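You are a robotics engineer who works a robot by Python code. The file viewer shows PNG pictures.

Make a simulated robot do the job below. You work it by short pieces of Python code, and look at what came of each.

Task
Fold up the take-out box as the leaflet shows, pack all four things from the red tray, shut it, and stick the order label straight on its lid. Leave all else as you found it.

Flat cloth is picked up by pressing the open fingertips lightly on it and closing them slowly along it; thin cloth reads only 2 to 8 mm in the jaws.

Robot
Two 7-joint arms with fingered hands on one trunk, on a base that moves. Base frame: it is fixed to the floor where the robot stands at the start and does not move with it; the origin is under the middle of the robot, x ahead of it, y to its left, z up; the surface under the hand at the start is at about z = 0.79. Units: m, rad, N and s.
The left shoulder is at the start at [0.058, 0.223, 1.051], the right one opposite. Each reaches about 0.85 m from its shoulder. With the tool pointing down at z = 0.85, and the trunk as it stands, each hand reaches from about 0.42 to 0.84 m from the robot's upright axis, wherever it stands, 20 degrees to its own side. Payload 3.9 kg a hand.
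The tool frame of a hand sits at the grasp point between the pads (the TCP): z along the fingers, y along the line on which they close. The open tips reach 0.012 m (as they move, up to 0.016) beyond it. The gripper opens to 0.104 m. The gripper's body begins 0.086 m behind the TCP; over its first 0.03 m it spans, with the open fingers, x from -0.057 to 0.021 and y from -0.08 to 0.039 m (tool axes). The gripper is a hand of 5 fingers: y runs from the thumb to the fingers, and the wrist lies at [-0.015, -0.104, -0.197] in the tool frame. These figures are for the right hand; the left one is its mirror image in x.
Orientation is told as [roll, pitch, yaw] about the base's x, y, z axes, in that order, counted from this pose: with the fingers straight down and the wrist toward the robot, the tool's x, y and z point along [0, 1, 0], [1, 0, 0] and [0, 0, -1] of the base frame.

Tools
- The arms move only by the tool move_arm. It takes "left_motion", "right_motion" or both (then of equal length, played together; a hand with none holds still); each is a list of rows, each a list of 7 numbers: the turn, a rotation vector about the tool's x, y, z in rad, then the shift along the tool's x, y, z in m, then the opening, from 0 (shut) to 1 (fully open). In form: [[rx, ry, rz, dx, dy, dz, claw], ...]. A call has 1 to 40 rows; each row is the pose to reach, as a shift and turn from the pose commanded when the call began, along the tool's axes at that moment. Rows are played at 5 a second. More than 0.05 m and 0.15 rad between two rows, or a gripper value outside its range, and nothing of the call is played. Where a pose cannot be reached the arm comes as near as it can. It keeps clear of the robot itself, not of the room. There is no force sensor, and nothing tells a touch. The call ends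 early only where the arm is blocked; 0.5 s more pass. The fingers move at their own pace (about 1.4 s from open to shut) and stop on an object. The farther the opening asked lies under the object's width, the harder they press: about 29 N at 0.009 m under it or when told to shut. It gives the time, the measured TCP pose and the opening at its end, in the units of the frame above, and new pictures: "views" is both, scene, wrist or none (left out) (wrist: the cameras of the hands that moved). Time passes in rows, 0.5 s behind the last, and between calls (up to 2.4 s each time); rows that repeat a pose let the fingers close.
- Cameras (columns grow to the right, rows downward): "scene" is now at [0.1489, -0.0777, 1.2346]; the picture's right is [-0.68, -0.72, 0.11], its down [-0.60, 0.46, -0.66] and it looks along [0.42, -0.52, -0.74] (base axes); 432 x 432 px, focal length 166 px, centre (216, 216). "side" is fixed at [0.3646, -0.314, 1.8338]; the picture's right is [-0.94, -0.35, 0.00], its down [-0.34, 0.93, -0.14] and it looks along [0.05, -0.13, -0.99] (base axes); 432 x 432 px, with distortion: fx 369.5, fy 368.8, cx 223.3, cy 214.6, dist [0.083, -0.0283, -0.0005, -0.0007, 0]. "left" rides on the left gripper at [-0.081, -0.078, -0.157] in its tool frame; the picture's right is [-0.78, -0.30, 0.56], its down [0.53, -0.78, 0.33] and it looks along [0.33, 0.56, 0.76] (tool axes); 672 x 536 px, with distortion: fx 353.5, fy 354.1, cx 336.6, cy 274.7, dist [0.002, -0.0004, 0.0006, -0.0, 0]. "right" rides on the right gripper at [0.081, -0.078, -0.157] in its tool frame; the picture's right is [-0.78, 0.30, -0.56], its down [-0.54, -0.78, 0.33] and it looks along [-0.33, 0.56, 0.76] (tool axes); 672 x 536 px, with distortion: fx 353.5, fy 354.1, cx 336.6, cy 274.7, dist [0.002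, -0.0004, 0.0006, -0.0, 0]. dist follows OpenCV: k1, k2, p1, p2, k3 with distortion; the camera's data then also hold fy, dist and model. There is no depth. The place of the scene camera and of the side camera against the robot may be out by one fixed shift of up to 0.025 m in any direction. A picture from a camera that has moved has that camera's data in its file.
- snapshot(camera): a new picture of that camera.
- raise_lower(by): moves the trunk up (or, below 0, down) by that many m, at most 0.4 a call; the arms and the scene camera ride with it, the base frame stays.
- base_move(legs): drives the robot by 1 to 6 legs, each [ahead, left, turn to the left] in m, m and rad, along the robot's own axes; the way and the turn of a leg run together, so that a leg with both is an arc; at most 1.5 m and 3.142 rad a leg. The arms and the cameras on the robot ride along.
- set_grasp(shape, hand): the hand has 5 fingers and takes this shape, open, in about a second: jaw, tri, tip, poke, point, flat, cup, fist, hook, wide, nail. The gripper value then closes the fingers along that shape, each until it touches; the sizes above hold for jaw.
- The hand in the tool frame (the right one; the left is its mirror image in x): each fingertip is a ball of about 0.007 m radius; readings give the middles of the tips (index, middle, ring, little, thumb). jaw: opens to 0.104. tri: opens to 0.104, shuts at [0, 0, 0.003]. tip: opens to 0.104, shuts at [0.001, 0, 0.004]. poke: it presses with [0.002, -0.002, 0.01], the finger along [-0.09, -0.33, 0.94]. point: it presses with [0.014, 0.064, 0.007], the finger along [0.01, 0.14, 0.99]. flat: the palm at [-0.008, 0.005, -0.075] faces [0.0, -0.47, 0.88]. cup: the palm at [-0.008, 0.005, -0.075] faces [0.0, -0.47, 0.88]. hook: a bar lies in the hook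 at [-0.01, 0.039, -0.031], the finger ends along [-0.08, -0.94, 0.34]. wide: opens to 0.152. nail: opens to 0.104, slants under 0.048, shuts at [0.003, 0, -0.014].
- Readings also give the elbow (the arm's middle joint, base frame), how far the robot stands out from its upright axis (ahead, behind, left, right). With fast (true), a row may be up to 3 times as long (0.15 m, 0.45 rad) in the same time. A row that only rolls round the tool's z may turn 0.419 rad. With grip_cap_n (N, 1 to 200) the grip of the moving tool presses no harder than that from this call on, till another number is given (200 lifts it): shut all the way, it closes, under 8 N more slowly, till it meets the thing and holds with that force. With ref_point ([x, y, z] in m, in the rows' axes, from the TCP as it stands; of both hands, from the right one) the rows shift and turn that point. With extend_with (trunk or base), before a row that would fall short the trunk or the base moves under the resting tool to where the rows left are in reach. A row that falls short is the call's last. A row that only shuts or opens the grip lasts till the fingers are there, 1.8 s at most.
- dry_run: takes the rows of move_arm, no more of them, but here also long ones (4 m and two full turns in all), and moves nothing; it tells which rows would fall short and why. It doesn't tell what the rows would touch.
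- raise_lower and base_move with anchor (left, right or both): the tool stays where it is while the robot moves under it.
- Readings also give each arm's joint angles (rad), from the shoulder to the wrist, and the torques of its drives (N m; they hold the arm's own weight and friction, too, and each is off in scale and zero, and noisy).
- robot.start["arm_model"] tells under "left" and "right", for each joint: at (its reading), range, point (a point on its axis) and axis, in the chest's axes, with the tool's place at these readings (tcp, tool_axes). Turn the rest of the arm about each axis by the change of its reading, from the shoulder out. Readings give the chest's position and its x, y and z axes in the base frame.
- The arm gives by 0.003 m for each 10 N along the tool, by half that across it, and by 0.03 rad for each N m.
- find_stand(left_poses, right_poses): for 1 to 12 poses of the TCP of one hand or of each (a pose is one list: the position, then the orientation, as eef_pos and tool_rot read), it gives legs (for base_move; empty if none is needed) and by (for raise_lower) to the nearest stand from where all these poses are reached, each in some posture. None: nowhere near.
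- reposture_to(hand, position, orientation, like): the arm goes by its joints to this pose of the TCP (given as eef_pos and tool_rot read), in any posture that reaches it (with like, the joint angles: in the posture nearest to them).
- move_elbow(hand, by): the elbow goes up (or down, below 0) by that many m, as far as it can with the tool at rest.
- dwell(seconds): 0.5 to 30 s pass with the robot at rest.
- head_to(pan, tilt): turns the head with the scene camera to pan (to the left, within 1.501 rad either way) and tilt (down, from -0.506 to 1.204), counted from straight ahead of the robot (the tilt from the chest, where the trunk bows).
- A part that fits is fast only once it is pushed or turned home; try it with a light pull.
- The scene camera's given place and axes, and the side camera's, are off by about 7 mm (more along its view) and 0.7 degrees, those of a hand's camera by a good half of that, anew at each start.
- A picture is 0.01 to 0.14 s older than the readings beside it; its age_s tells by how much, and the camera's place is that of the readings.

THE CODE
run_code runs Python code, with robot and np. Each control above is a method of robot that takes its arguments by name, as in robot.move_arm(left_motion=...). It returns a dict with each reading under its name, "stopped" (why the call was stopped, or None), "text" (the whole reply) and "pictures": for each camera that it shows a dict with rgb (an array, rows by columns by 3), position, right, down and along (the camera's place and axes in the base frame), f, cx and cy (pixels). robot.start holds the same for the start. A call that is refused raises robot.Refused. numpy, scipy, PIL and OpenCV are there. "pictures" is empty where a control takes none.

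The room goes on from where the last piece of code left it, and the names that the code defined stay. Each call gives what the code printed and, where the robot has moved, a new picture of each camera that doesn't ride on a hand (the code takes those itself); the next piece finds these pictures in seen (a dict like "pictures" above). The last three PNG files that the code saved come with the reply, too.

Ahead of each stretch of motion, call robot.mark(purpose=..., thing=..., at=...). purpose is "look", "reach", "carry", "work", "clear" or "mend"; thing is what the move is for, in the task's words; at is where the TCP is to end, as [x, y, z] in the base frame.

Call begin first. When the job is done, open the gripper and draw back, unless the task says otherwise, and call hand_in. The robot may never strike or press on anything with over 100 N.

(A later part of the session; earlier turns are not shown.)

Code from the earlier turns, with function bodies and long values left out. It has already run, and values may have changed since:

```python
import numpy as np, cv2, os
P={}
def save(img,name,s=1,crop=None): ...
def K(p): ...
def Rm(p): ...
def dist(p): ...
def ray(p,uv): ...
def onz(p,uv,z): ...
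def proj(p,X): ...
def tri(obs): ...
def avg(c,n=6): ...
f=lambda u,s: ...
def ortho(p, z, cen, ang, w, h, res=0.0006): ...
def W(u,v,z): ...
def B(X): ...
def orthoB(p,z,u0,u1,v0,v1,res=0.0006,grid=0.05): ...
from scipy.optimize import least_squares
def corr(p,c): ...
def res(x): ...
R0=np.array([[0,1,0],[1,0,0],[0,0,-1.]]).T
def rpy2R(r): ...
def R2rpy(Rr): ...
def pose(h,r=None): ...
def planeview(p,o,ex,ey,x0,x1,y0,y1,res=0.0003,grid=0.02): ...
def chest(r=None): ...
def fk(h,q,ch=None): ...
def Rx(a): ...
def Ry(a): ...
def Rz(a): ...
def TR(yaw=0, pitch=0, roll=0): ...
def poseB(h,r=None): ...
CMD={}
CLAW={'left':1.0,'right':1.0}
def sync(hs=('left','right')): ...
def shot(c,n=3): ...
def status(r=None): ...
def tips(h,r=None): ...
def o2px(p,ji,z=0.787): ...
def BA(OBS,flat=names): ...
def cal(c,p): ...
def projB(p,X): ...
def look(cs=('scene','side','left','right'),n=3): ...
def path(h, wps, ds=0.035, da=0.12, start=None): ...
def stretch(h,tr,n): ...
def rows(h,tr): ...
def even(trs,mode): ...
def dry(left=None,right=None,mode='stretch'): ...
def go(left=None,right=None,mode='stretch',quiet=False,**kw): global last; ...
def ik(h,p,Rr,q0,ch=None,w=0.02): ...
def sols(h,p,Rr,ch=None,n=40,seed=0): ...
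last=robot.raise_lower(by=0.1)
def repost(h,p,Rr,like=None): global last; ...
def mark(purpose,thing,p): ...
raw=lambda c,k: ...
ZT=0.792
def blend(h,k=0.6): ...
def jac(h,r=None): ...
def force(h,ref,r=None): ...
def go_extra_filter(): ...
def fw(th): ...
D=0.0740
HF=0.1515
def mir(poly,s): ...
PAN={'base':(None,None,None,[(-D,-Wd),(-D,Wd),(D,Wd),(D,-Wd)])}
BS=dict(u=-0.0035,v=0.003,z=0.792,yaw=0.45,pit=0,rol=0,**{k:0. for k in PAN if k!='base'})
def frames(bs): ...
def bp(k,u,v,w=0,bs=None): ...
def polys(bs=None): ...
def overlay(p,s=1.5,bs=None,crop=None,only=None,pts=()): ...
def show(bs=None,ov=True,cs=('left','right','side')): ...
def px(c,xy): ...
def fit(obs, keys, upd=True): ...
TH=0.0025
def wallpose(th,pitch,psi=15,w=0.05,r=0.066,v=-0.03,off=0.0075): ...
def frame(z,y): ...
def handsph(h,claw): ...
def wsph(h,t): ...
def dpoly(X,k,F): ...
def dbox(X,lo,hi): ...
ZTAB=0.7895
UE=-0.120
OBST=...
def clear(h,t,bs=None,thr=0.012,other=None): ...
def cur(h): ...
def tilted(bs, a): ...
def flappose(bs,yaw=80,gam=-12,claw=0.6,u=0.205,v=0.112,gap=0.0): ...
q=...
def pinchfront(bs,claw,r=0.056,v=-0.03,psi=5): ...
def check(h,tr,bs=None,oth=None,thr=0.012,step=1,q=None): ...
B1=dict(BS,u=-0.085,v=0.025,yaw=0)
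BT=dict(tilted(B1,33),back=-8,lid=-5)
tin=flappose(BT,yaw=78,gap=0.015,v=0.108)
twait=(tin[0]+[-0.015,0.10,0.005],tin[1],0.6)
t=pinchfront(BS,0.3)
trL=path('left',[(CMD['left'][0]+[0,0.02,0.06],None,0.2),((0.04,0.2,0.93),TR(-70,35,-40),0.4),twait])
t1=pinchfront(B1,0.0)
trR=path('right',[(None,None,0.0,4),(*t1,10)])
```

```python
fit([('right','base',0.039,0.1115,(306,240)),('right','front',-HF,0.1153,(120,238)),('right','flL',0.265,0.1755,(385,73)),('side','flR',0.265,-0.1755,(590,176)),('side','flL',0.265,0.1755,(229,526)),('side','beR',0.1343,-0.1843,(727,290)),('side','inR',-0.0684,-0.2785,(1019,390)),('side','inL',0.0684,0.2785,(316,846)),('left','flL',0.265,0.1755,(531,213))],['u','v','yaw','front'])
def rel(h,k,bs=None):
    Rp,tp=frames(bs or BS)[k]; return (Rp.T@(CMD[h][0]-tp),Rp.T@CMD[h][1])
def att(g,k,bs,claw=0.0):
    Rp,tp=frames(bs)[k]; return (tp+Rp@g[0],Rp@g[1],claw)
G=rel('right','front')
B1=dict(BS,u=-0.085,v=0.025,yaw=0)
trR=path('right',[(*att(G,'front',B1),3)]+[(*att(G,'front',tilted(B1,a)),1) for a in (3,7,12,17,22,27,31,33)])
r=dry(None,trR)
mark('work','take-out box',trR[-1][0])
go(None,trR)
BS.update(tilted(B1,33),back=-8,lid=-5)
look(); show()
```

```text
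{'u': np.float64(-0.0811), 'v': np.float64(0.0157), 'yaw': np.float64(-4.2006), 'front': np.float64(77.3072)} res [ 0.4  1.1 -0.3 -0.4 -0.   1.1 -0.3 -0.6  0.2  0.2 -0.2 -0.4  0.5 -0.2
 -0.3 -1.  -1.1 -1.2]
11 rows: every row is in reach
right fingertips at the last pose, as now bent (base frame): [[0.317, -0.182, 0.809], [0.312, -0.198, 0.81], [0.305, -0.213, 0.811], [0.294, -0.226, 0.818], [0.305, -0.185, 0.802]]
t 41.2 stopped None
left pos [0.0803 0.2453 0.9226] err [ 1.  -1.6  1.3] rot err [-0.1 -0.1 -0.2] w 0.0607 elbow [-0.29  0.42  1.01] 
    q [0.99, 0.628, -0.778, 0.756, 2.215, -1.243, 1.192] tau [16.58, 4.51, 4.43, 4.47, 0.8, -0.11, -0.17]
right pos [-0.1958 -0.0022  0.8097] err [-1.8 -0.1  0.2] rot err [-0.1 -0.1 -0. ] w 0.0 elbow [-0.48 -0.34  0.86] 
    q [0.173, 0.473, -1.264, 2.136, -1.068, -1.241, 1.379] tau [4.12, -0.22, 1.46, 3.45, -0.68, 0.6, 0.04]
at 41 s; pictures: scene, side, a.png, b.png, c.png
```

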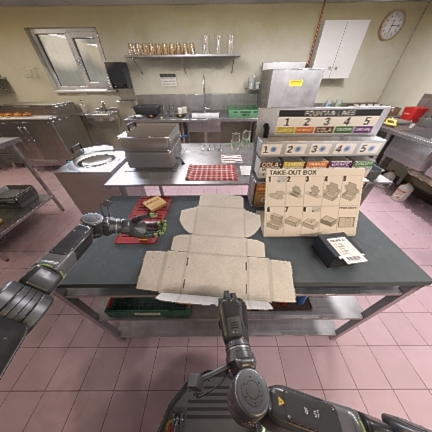

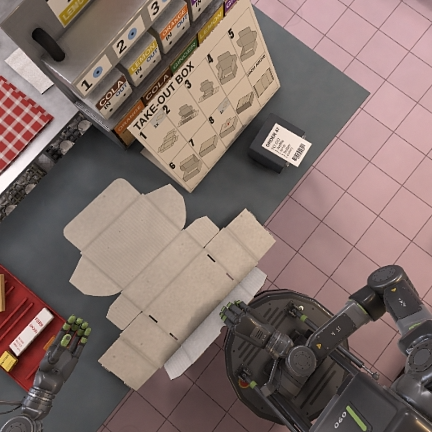

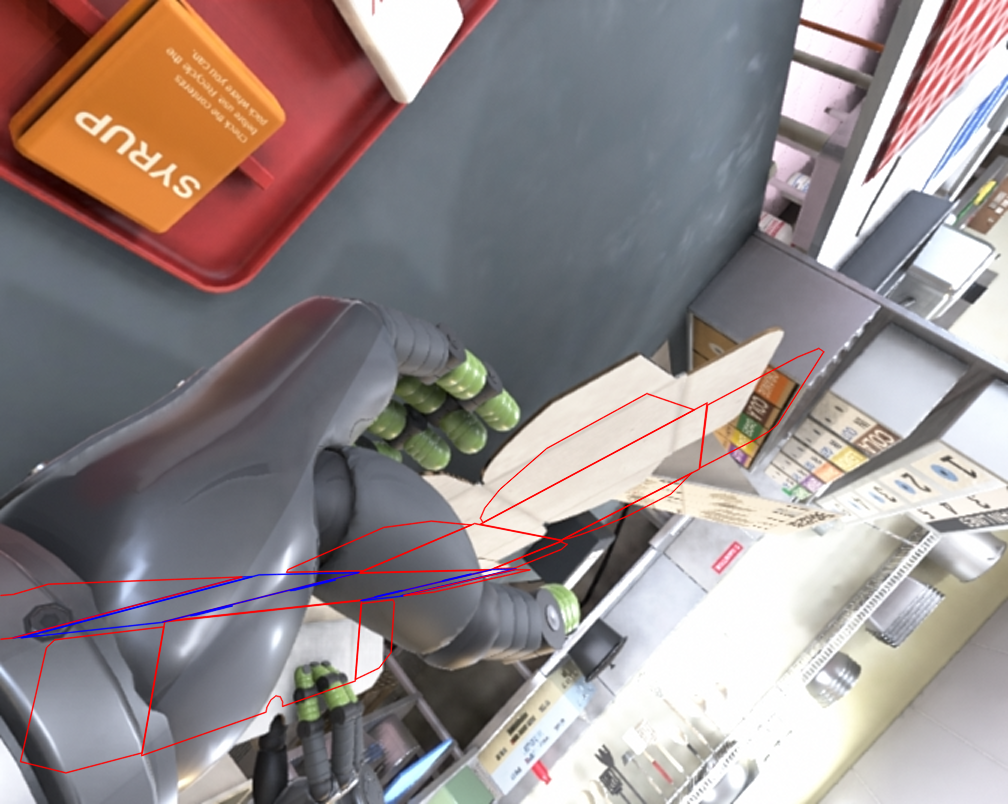

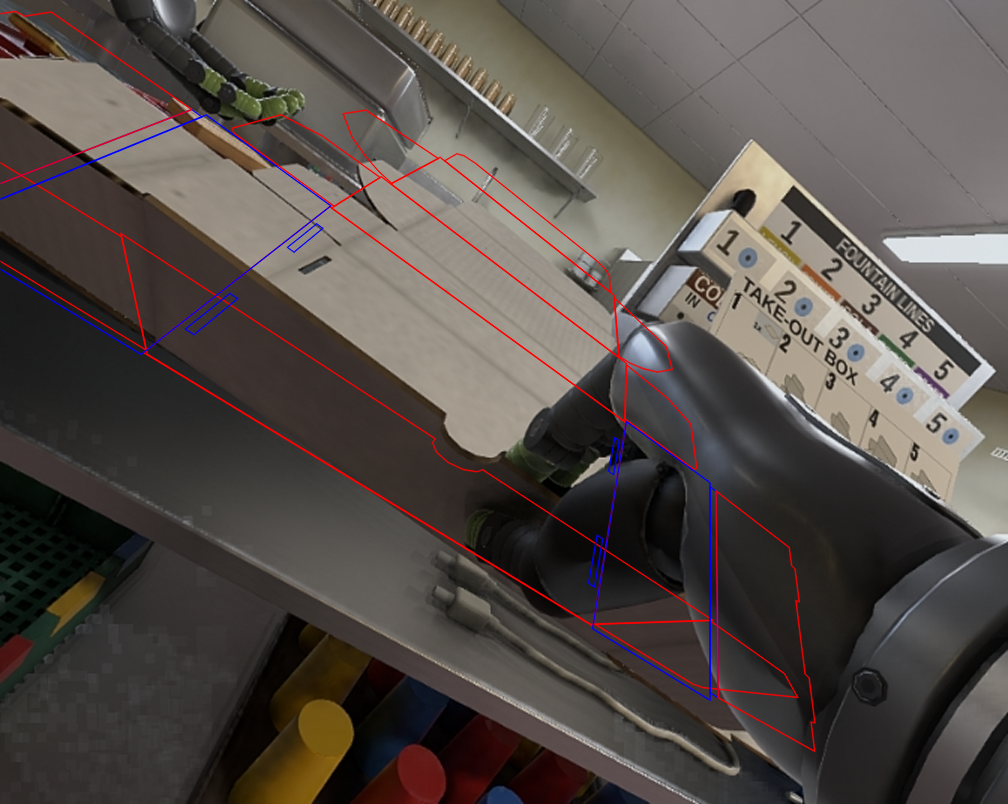

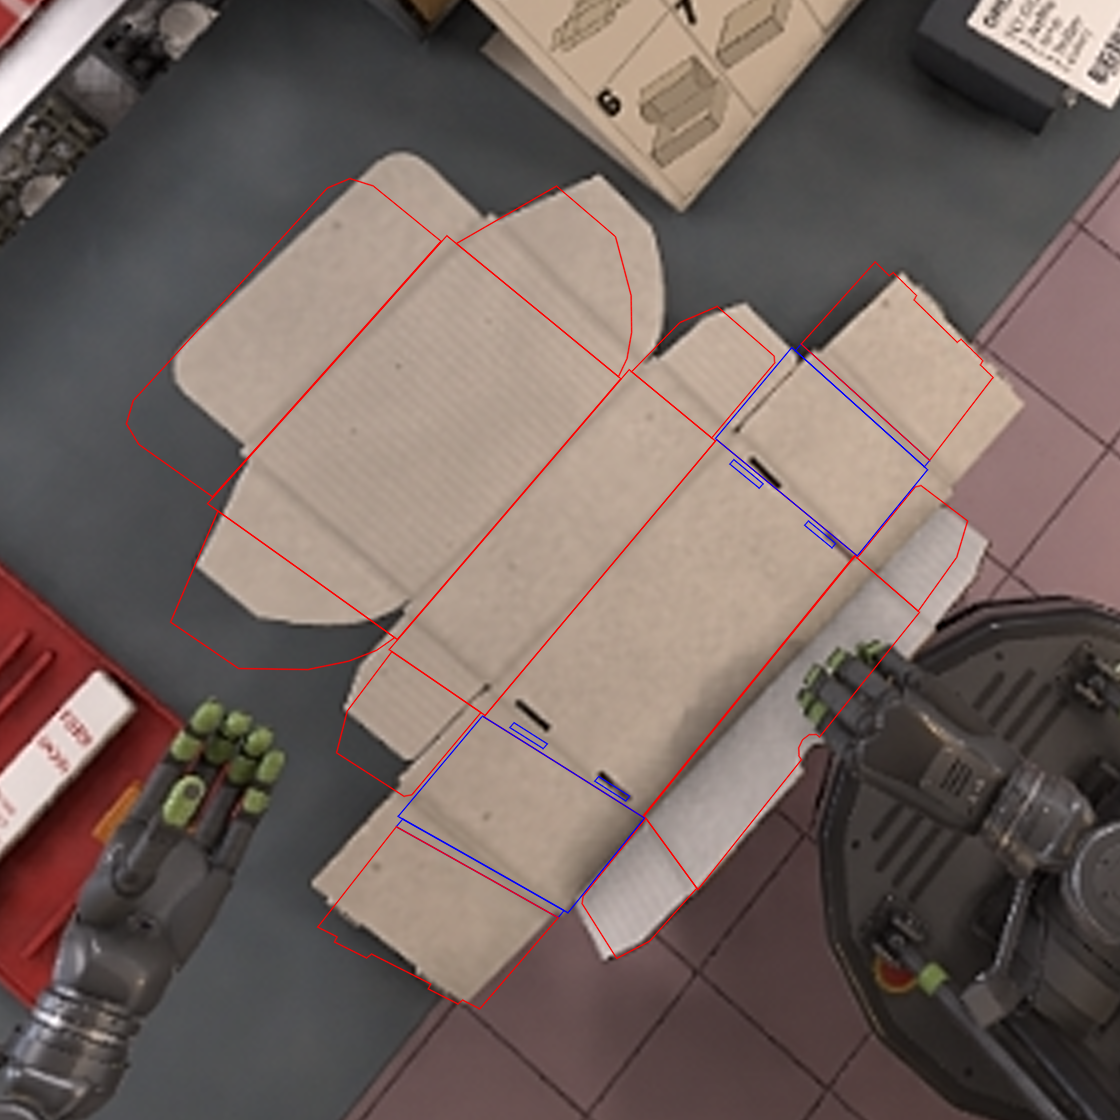

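```python
def fit(obs,keys,upd=True,prior=None):
    def res(x):
        bs=dict(BS,**dict(zip(keys,x))); F=frames(bs)
        r=[projB(P[c],F[k][0]@np.array([u,v,0])+F[k][1])[0]-px(c,xy) for c,k,u,v,xy in obs]
        if prior: r.append([(bs[k]-m)/s for k,(m,s) in prior.items()])
        return np.concatenate(r)
    s=least_squares(res,[BS[k] for k in keys],x_scale=[0.001 if k in 'uvz' else 1 for k in keys])
    print({k:float(round(x,4 if k in 'uvz' else 1)) for k,x in zip(keys,s.x)},'res',np.round(s.fun,1))
    if upd: BS.update({k:float(x) for k,x in zip(keys,s.x)})
fit([('right','base',0.039,0.1115,(315,265)),('right','front',-HF,0.1153,(146,192)),('right','front',-HF,0.0095,(444,411)),('right','flL',0.265,0.1755,(376,160)),('right','beL',0.0775,0.183,(253,175)),
('side','flR',0.265,-0.1755,(599,174)),('side','flL',0.265,0.1755,(196,565)),('side','beR',0.1343,-0.1843,(746,303)),('side','inR',-0.0684,-0.2785,(1023,404)),('side','inL',0.0684,0.2785,(312,884)),('side','base',0.039,0.1115,(533,715)),('side','base',0.039,-0.1115,(765,473)),('side','base',-0.039,0.1115,(613,786)),('side','lid',0.2955,-0.1074,(490,213)),('side','lid',0.2955,0.1074,(241,453)),
('left','flL',0.265,0.1755,(639,354)),('left','lid',0.2955,0.1074,(688,374)),('left','lid',0.1535,0.1074,(483,484))],['u','v','z','yaw','pit','rol','front','back','lid'])
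tin=flappose(BS,yaw=76,gap=0.012,v=0.108,gam=-8)
print(tin[0],clear('left',tin))
tw=(tin[0]+[-0.02,0.085,0.0],tin[1],0.6)
trL=path('left',[tw,(*tin,4)]); check('left',trL); dry(trL)
show()
```

```text
{'u': -0.095, 'v': 0.019, 'z': 0.8036, 'yaw': -4.9, 'pit': -22.7, 'rol': 1.1, 'front': 73.0, 'back': -2.3, 'lid': -1.6} res [-0.4 -0.4 -0.4  0.6  1.1 -0.1  3.8 -1.1 -2.7 -1.2  0.3 -0.3 -0.2 -0.4
 -0.1 -0.2  0.4 -0.  -0.7 -1.1 -0.5 -0.6 -0.  -0.2 -0.3 -0.9  0.3 -0.3
 -0.1 -0.4  0.3 -1.1 -1.3  0.  -0.4 -0. ]
[0.10800896 0.12141997 0.89649956] beL:palm 4; flL:midT 12
  1 [0.088 0.206 0.896]  tray:palm 6,ring1 9
  2 [0.093 0.185 0.896]  flL:indT 8,midT 12
  3 [0.098 0.164 0.896]  flL:indT 8,midT 8,ringT 9
  4 [0.103 0.143 0.896]  flL:indT 10,midT 10,ringT 11
  5 [0.108 0.121 0.896]  beL:palm 4; flL:midT 12
  q end [ 1.05  0.41 -0.89  0.72  2.09 -1.06  1.29]
6 rows: every row is in reach
left fingertips at the last pose, as now bent (base frame): [[0.651, -0.185, 0.865], [0.635, -0.182, 0.86], [0.62, -0.176, 0.853], [0.61, -0.163, 0.844], [0.625, -0.164, 0.934]]
at 41 s; pictures: scene, side, a.png, b.png, c.png
```

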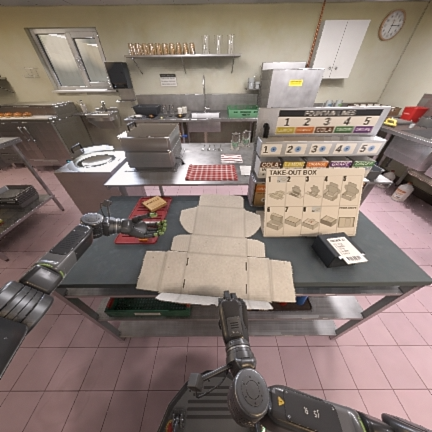

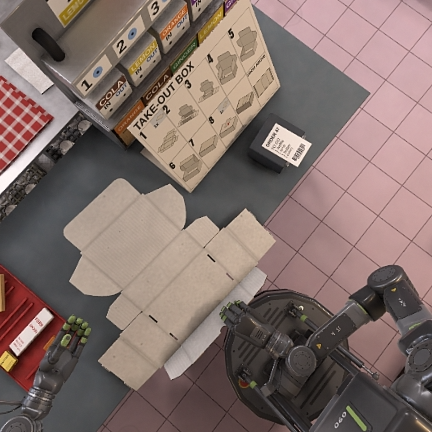

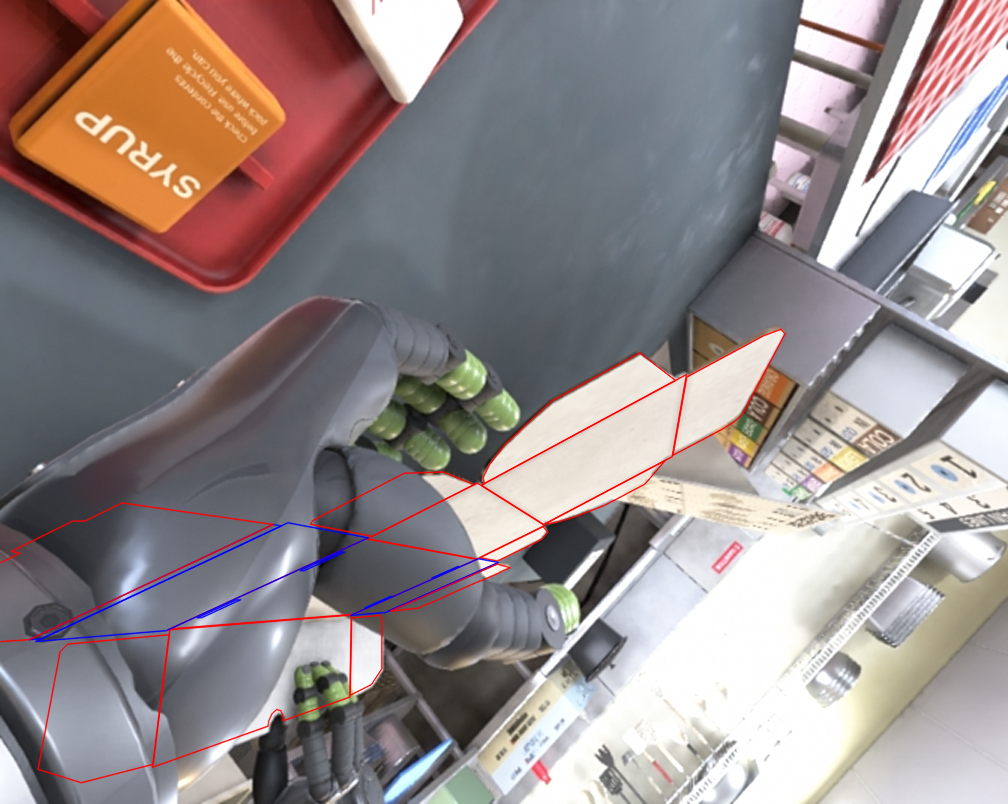

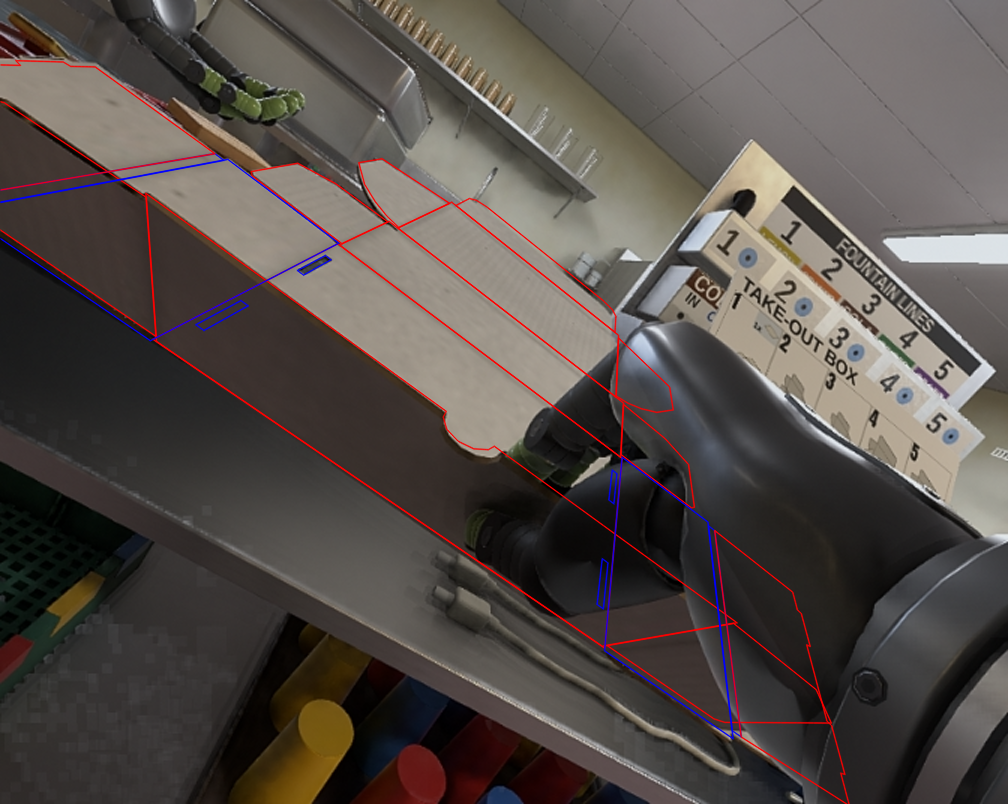

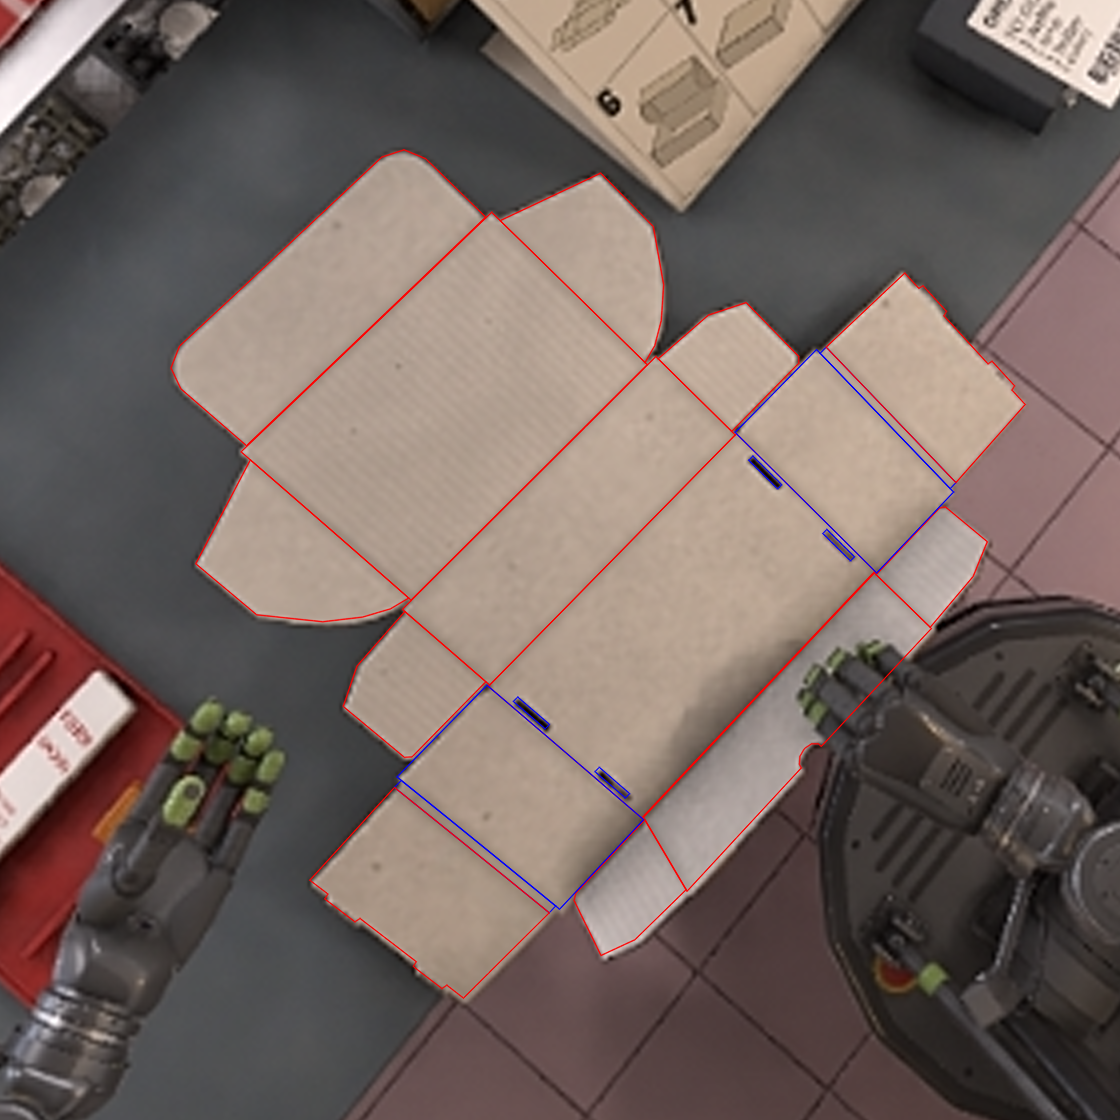

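```python
tin=flappose(BS,yaw=80,gap=0.010,v=0.107,gam=-10,u=0.21)
tw=(tin[0]+[-0.015,0.08,0.004],tin[1],0.6)
trL=path('left',[(*tw,2),(*tin,4)]); check('left',trL)
B2=dict(tilted(dict(BS,u=-0.085,v=0.02,z=ZT,pit=0,rol=0,yaw=-4.5),15),back=1,lid=0,front=79)
tl=flappose(B2,yaw=78,gam=-10,v=0.107,u=0.21)
print(tl[0],clear('left',tl,B2), ik('left',tl[0],tl[1],np.array(last['left_joint angles'])))
mark('reach','lid of the take-out box',tin[0])
go(trL)
trR=path('right',[(*att(G,'front',tilted(B1,a)),1) for a in (29,24,20,17,15)])
trL=path('left',[(*tl,5)])
mark('work','take-out box',trR[-1][0])
go(trL,trR)
BS.update(B2)
look(); show()
```

```text
1 [0.098 0.201 0.904]  flL:indT 11; tray:palm 8
  2 [0.101 0.181 0.903]  flL:indT 3,midT 4,ringT 10
  3 [0.105 0.161 0.902]  flL:indT 5,midT 5,ringT 6
  4 [0.109 0.141 0.901]  flL:indT 8,midT 8,ringT 8
  5 [0.113 0.121 0.9  ]  lid:indT 10,midT 10,ringT 11; flL:indT 10,midT 10,palm 11,ringT 11
  q end [ 1.14  0.31 -0.88  0.46  2.11 -1.22  1.14]
[0.12479304 0.12334265 0.88633296] lid:midT 0,indT 1,ringT 1,litT 8; beL:palm 9; flL:indT 0,midT 0,ringT 1,ind1 3 (array([ 1.21637809,  0.18853989, -0.86474436,  0.13877048,  2.1337408 ,
       -1.2898392 ,  1.0431115 ]), np.float64(0.0019352694186293435), np.float64(0.01059699873973715))
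t 43.6 stopped None
left pos [0.1137 0.1201 0.9003] err [ 1.1 -0.6  0.4] rot err [-0.   0.2  0.2] w 0.0607 elbow [-0.24  0.33  1.02] 
    q [1.127, 0.312, -0.838, 0.473, 2.073, -1.227, 1.157] tau [19.49, 1.27, 2.98, 4.67, 0.73, -0.24, -0.11]
right pos [-0.1952 -0.0023  0.8099] err [-1.2 -0.3  0.4] rot err [0.1 0.1 0.1] w 0.0 elbow [-0.48 -0.34  0.86] 
    q [0.175, 0.476, -1.262, 2.138, -1.061, -1.237, 1.381] tau [4.88, -0.06, 1.61, 3.48, -0.84, 0.58, 0.0]
EXTRA ['left hand out of reach, approached as far as the arm can: row 5 (row 5: the arm is stretched; short by 0.006 m and 0.017 rad)']
t 45.3 stopped None
left pos [0.122  0.1226 0.8889] err [-2.8 -0.7  2.6] rot err [ 0.6 -0.4 -0.4] w 0.0631 elbow [-0.22  0.3   1.04] 
    q [1.199, 0.213, -0.822, 0.206, 2.082, -1.293, 1.066] tau [20.28, -0.48, 1.95, 5.03, 0.91, -0.34, -0.14]
right pos [-0.1849 -0.0025  0.8307] err [-0.7 -0.4 -0.7] rot err [ 0.3 -0.1 -0. ] w 0.0 elbow [-0.45 -0.31  0.86] 
    q [0.269, 0.401, -1.103, 2.288, -0.531, -1.429, 1.07] tau [6.43, -1.06, 1.82, 3.84, -1.0, 1.08, 0.02]
at 45 s; pictures: scene, side, a.png, b.png, c.png
```

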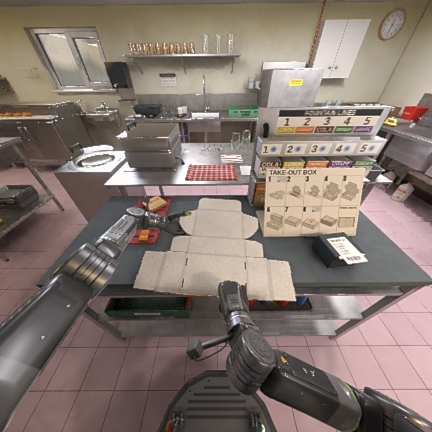

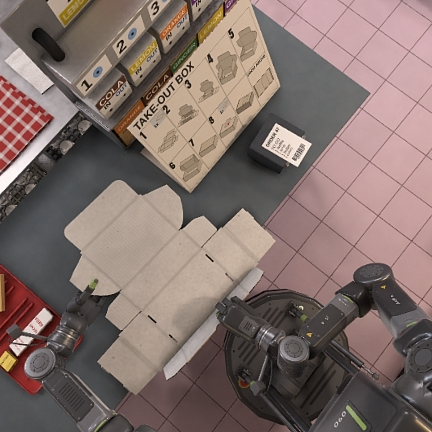

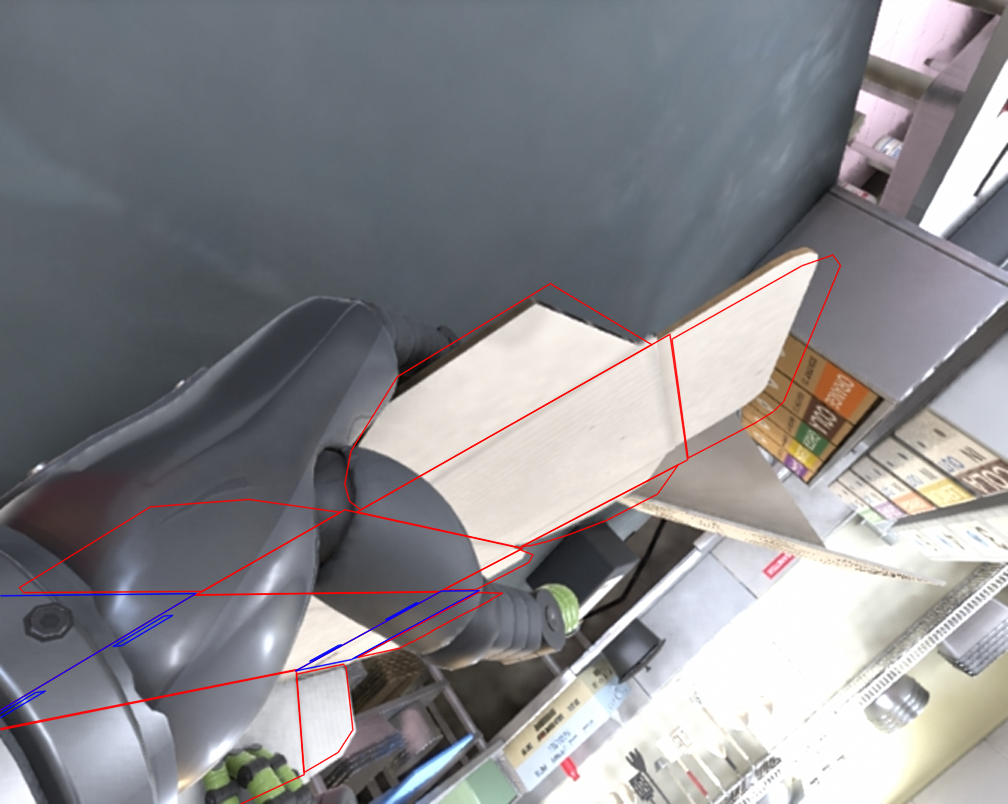

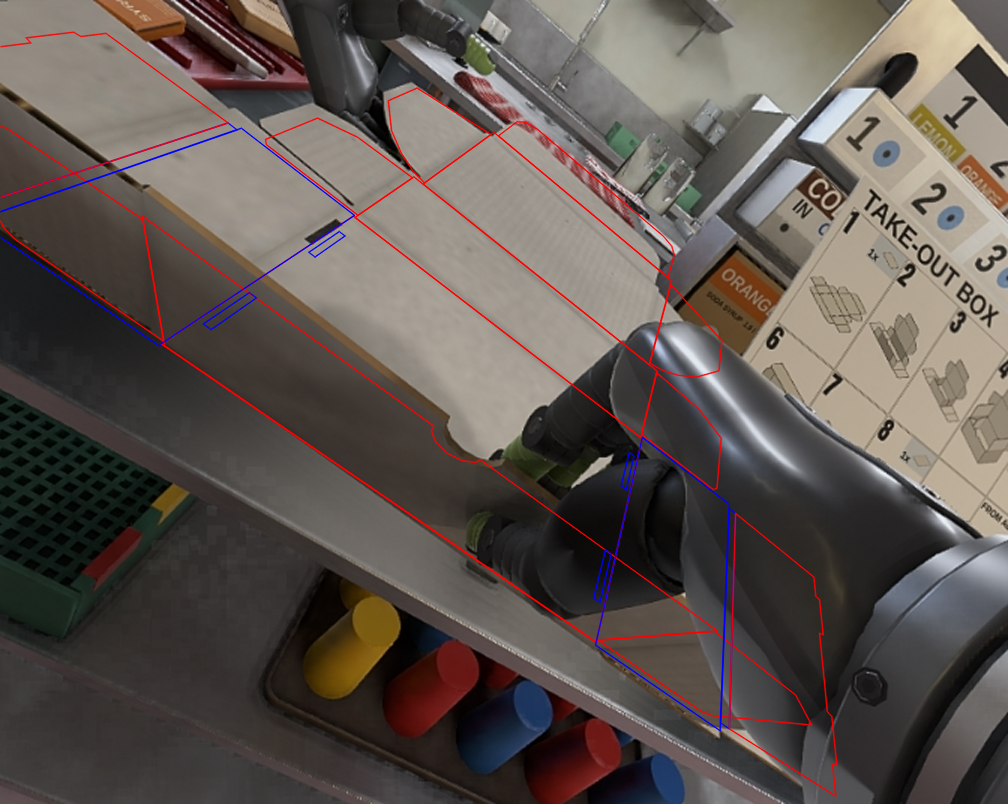

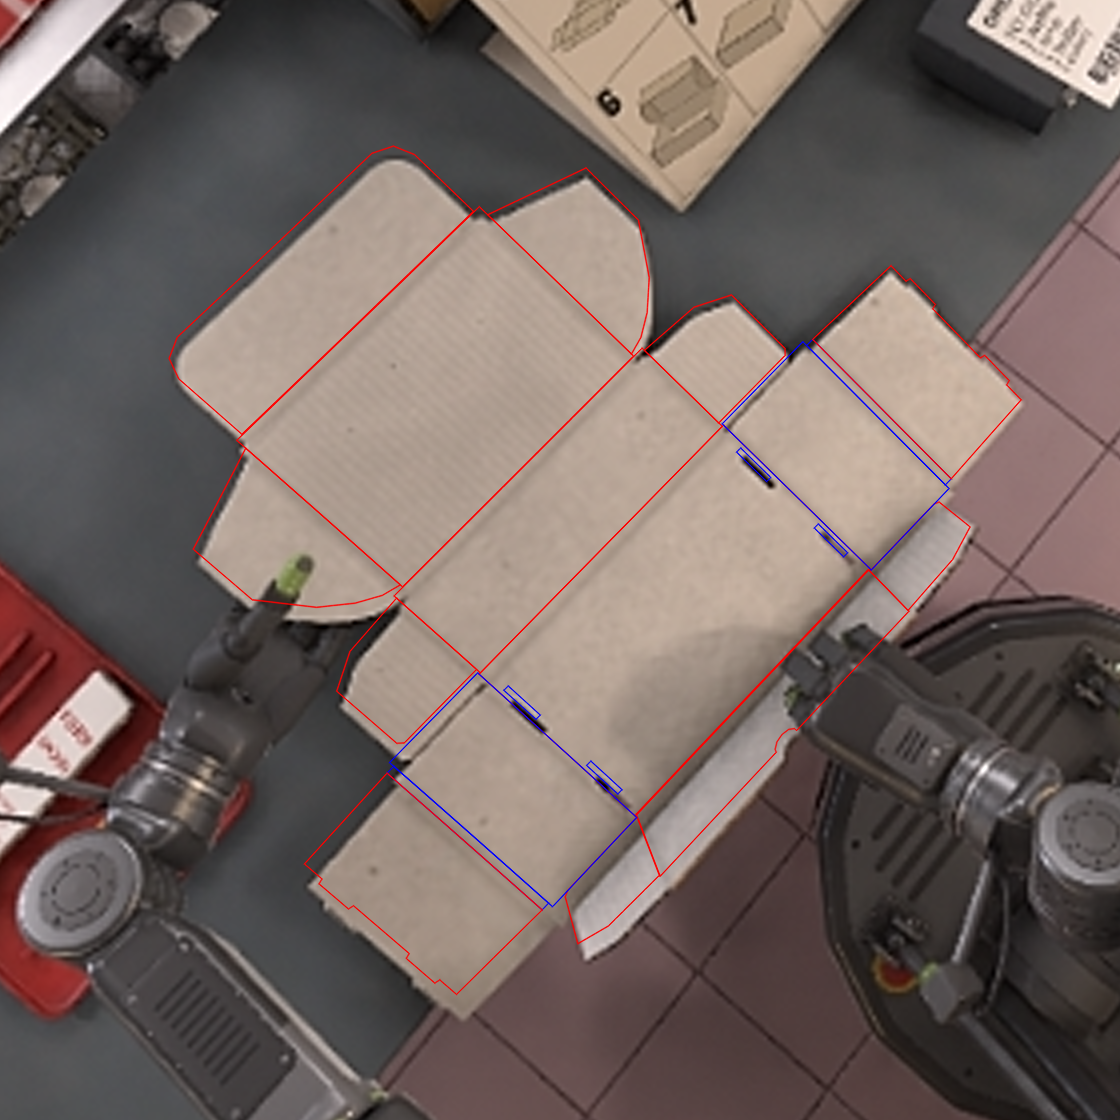

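```python
sync(['left'])
fit([('right','base',0.039,0.1115,(323,231)),('right','front',-HF,0.1153,(149,184)),('right','front',-HF,0.0095,(450,415)),('right','flL',0.265,0.1755,(412,83)),('right','beL',0.0775,0.183,(260,121)),
('side','flR',0.265,-0.1755,(586,179)),('side','flL',0.265,0.1755,(199,563)),('side','beR',0.1343,-0.1843,(734,302)),('side','inR',-0.0684,-0.2785,(1021,402)),('side','inL',0.0684,0.2785,(309,884)),('side','base',0.039,0.1115,(528,716)),('side','base',0.039,-0.1115,(758,472)),('side','inL',-0.0684,0.2785,(464,1019)),('side','lid',0.2955,0.1074,(240,447)),
('left','flL',0.265,0.1755,(537,303)),('left','lid',0.2955,0.1074,(656,342))],['u','v','z','yaw','pit','rol','front','back','lid'])
print(clear('left',cur('left')), clear('right',cur('right')))
for v in (-0.27,-0.1,0.1,0.27):
    a,b=bp('base',-0.074,v,-TH),bp('base',0.074,v,-TH); t=(UE-a[0])/(b[0]-a[0]); print(v,np.round(a+(b-a)*t,4),t)
```

```text
{'u': -0.0938, 'v': 0.0221, 'z': 0.8063, 'yaw': -4.4, 'pit': -14.5, 'rol': 2.4, 'front': 82.6, 'back': -3.2, 'lid': 3.3} res [ 1.1 -0.5  0.2 -0.1 -0.1  0.2  0.9 -0.6 -0.8  0.5  0.5 -0.7 -0.8 -1.
 -0.3 -0.1  0.2  0.7 -1.  -0.2 -0.5 -0.3 -0.2 -0.1 -1.  -0.7  0.1  0.4
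 -1.   0.4  0.2 -0.4]
lid:indT 0,midT 0,ringT 1,litT 8; flL:indT 0,midT 1,ringT 2,ind1 5 front:thT -2,indT 0,midT 2,ringT 5
-0.27 [-0.12   -0.2464  0.7907] 0.43583251222041425
-0.1 [-0.12   -0.076   0.7946] 0.3578925363740029
0.1 [-0.12    0.1244  0.7993] 0.26619844714293084
0.27 [-0.12    0.2947  0.8032] 0.1882584712965196
at 45 s; pictures: none, as the robot has not moved
```

```python
p,Rr=CMD['right']; 
def holdpose(bs,u,v,yaw,lean,claw,dz):
    Rp,tp=frames(bs)['base']
    return (tp+Rp@np.array([u,v,dz]),Rp@Ry(-lean)@TR(yaw),claw)
B3=dict(BS,u=-0.088,v=0.022,z=ZT,pit=0,rol=0,back=24,lid=5,front=80)
up=bp('front',-0.2,0)-bp('front',-0.1,0); up/=np.linalg.norm(up)
th=holdpose(B3,0.008,-0.005,85,15,0.75,0.05)
trR=path('right',[(p+[0,0,-0.005],None,0.0,1),(p+[0,0,-0.005],None,0.3,1),(p+up*0.05+[0.005,0,0],None,0.4,2),(p+[0.05,0,0.075],Ry(-20)@TR(35),0.6),th])
check('right',trR,oth=cur('left')); dry(None,trR)
mark('reach','base of the take-out box',th[0])
go(None,trR)
look(); show()
```

```text
0 [-0.184 -0.002  0.826]  front:indT -2,midT 0,thT 0,ringT 3
  4 [-0.185 -0.003  0.883]  front:thT 11
  5 [-0.172 -0.002  0.889]  front:thT 10
  q end [ 0.93  0.49 -1.07  1.79  1.01 -1.09 -0.41]
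16 rows: every row is in reach
right fingertips at the last pose, as now bent (base frame): [[0.422, -0.201, 0.836], [0.435, -0.209, 0.843], [0.447, -0.218, 0.85], [0.457, -0.224, 0.864], [0.419, -0.214, 0.84]]
t 50.0 stopped None
left pos [0.1216 0.1225 0.8891] err [-0.4 -0.1  0.2] rot err [-0.1 -0.1  0. ] w 0.0611 elbow [-0.22  0.3   1.04] 
    q [1.199, 0.213, -0.822, 0.206, 2.082, -1.293, 1.066] tau [19.82, 0.64, 1.92, 5.15, 0.85, -0.34, -0.15]
right pos [-0.0805  0.0166  0.8416] err [-0.1  0.2 -0.4] rot err [0.1 0.  0.1] w 0.077 elbow [-0.28 -0.34  0.98] 
    q [0.955, 0.499, -1.107, 1.801, 1.012, -1.066, -0.391] tau [14.28, 0.01, 5.67, 2.37, -0.09, 1.32, 0.07]
at 50 s; pictures: scene, side, a.png, b.png, c.png
```

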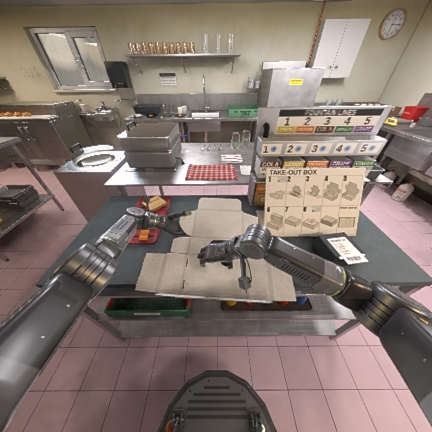

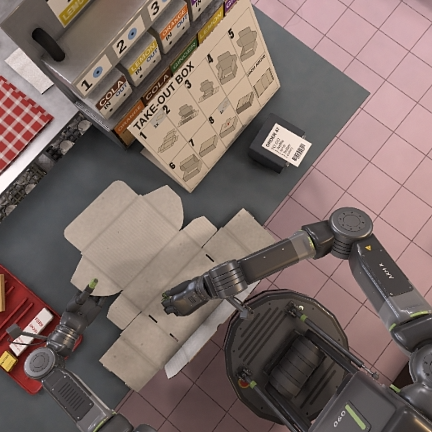

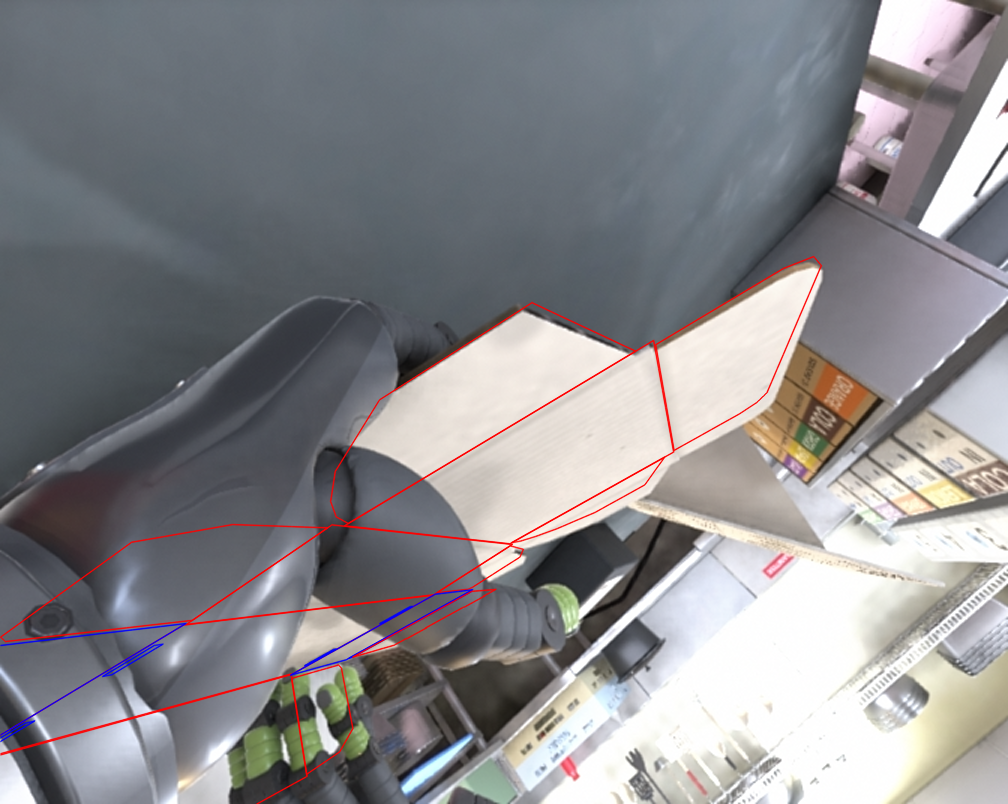

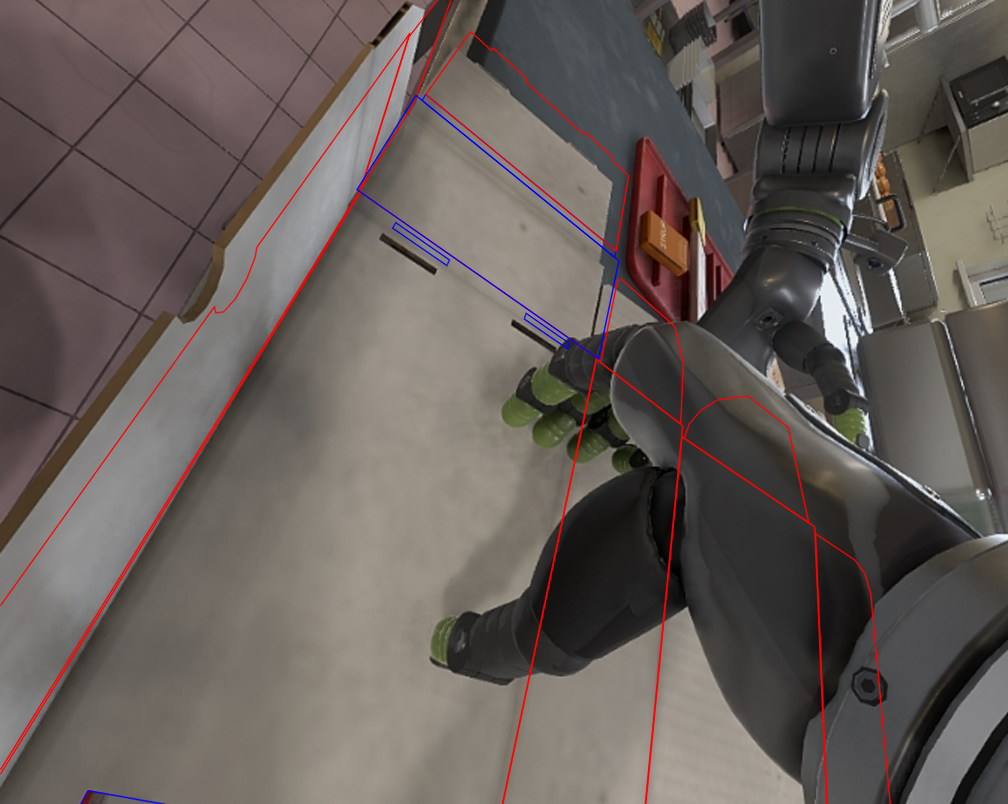

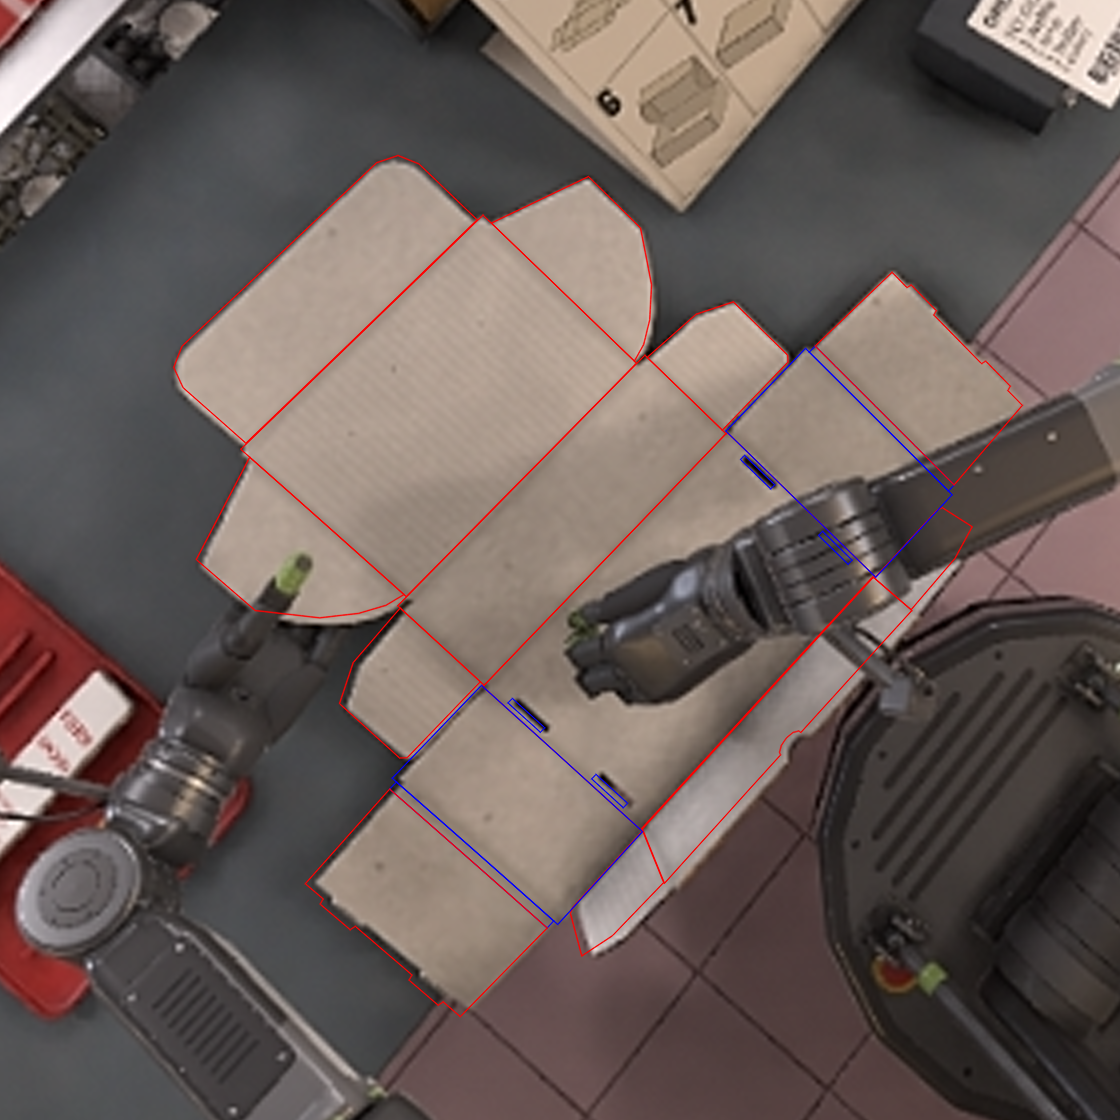

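```python
B3=dict(BS,u=-0.092,v=0.021,z=ZT,pit=0,rol=0,yaw=-4.7,back=24,lid=8,front=80)
ref=last
th=holdpose(B3,0.016,-0.005,85,15,0.75,0.009)
tl=flappose(B3,yaw=78,gam=-10,v=0.107,u=0.21); print(tl[0],CMD['left'][0])
trR=path('right',[(th[0]+[0,0,0.02],th[1],0.75,1),(*th,5)]); trL=path('left',[(None,None,None,1),(*tl,5)])
mark('work','back wall of the take-out box',th[0])
go(trL,trR)
BS.update(B3)
print(force('right',ref),np.round(tips('right'),4))
look(); show()
```

```text
[0.10411217 0.12490885 0.88211786] [0.12195567 0.12264434 0.8889    ]
t 51.7 stopped None
left pos [0.1018 0.1244 0.8833] err [-2.3 -0.5  1.2] rot err [-0.4 -0.1 -0.1] w 0.0631 elbow [-0.26  0.34  0.99] 
    q [1.011, 0.349, -0.789, 0.567, 2.189, -1.115, 0.887] tau [19.15, 0.22, 3.52, 5.64, 1.05, -0.77, -0.16]
right pos [-0.0761  0.0158  0.8055] err [0.3 1.1 4.5] rot err [ 0.1 -0.4 -0.2] w 0.076 elbow [-0.3  -0.34  0.97] 
    q [0.901, 0.487, -1.127, 1.737, 0.97, -0.995, -0.428] tau [9.53, 2.93, 2.32, 0.41, -0.07, -0.08, -0.04]
[-1.4 -2.2 -8.3] [[-0.073   0.061   0.8017]
 [-0.0571  0.0595  0.8057]
 [-0.0411  0.0573  0.8143]
 [-0.0321  0.0536  0.8309]
 [-0.0822 -0.0308  0.8015]]
at 52 s; pictures: scene, side, a.png, b.png, c.png
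```

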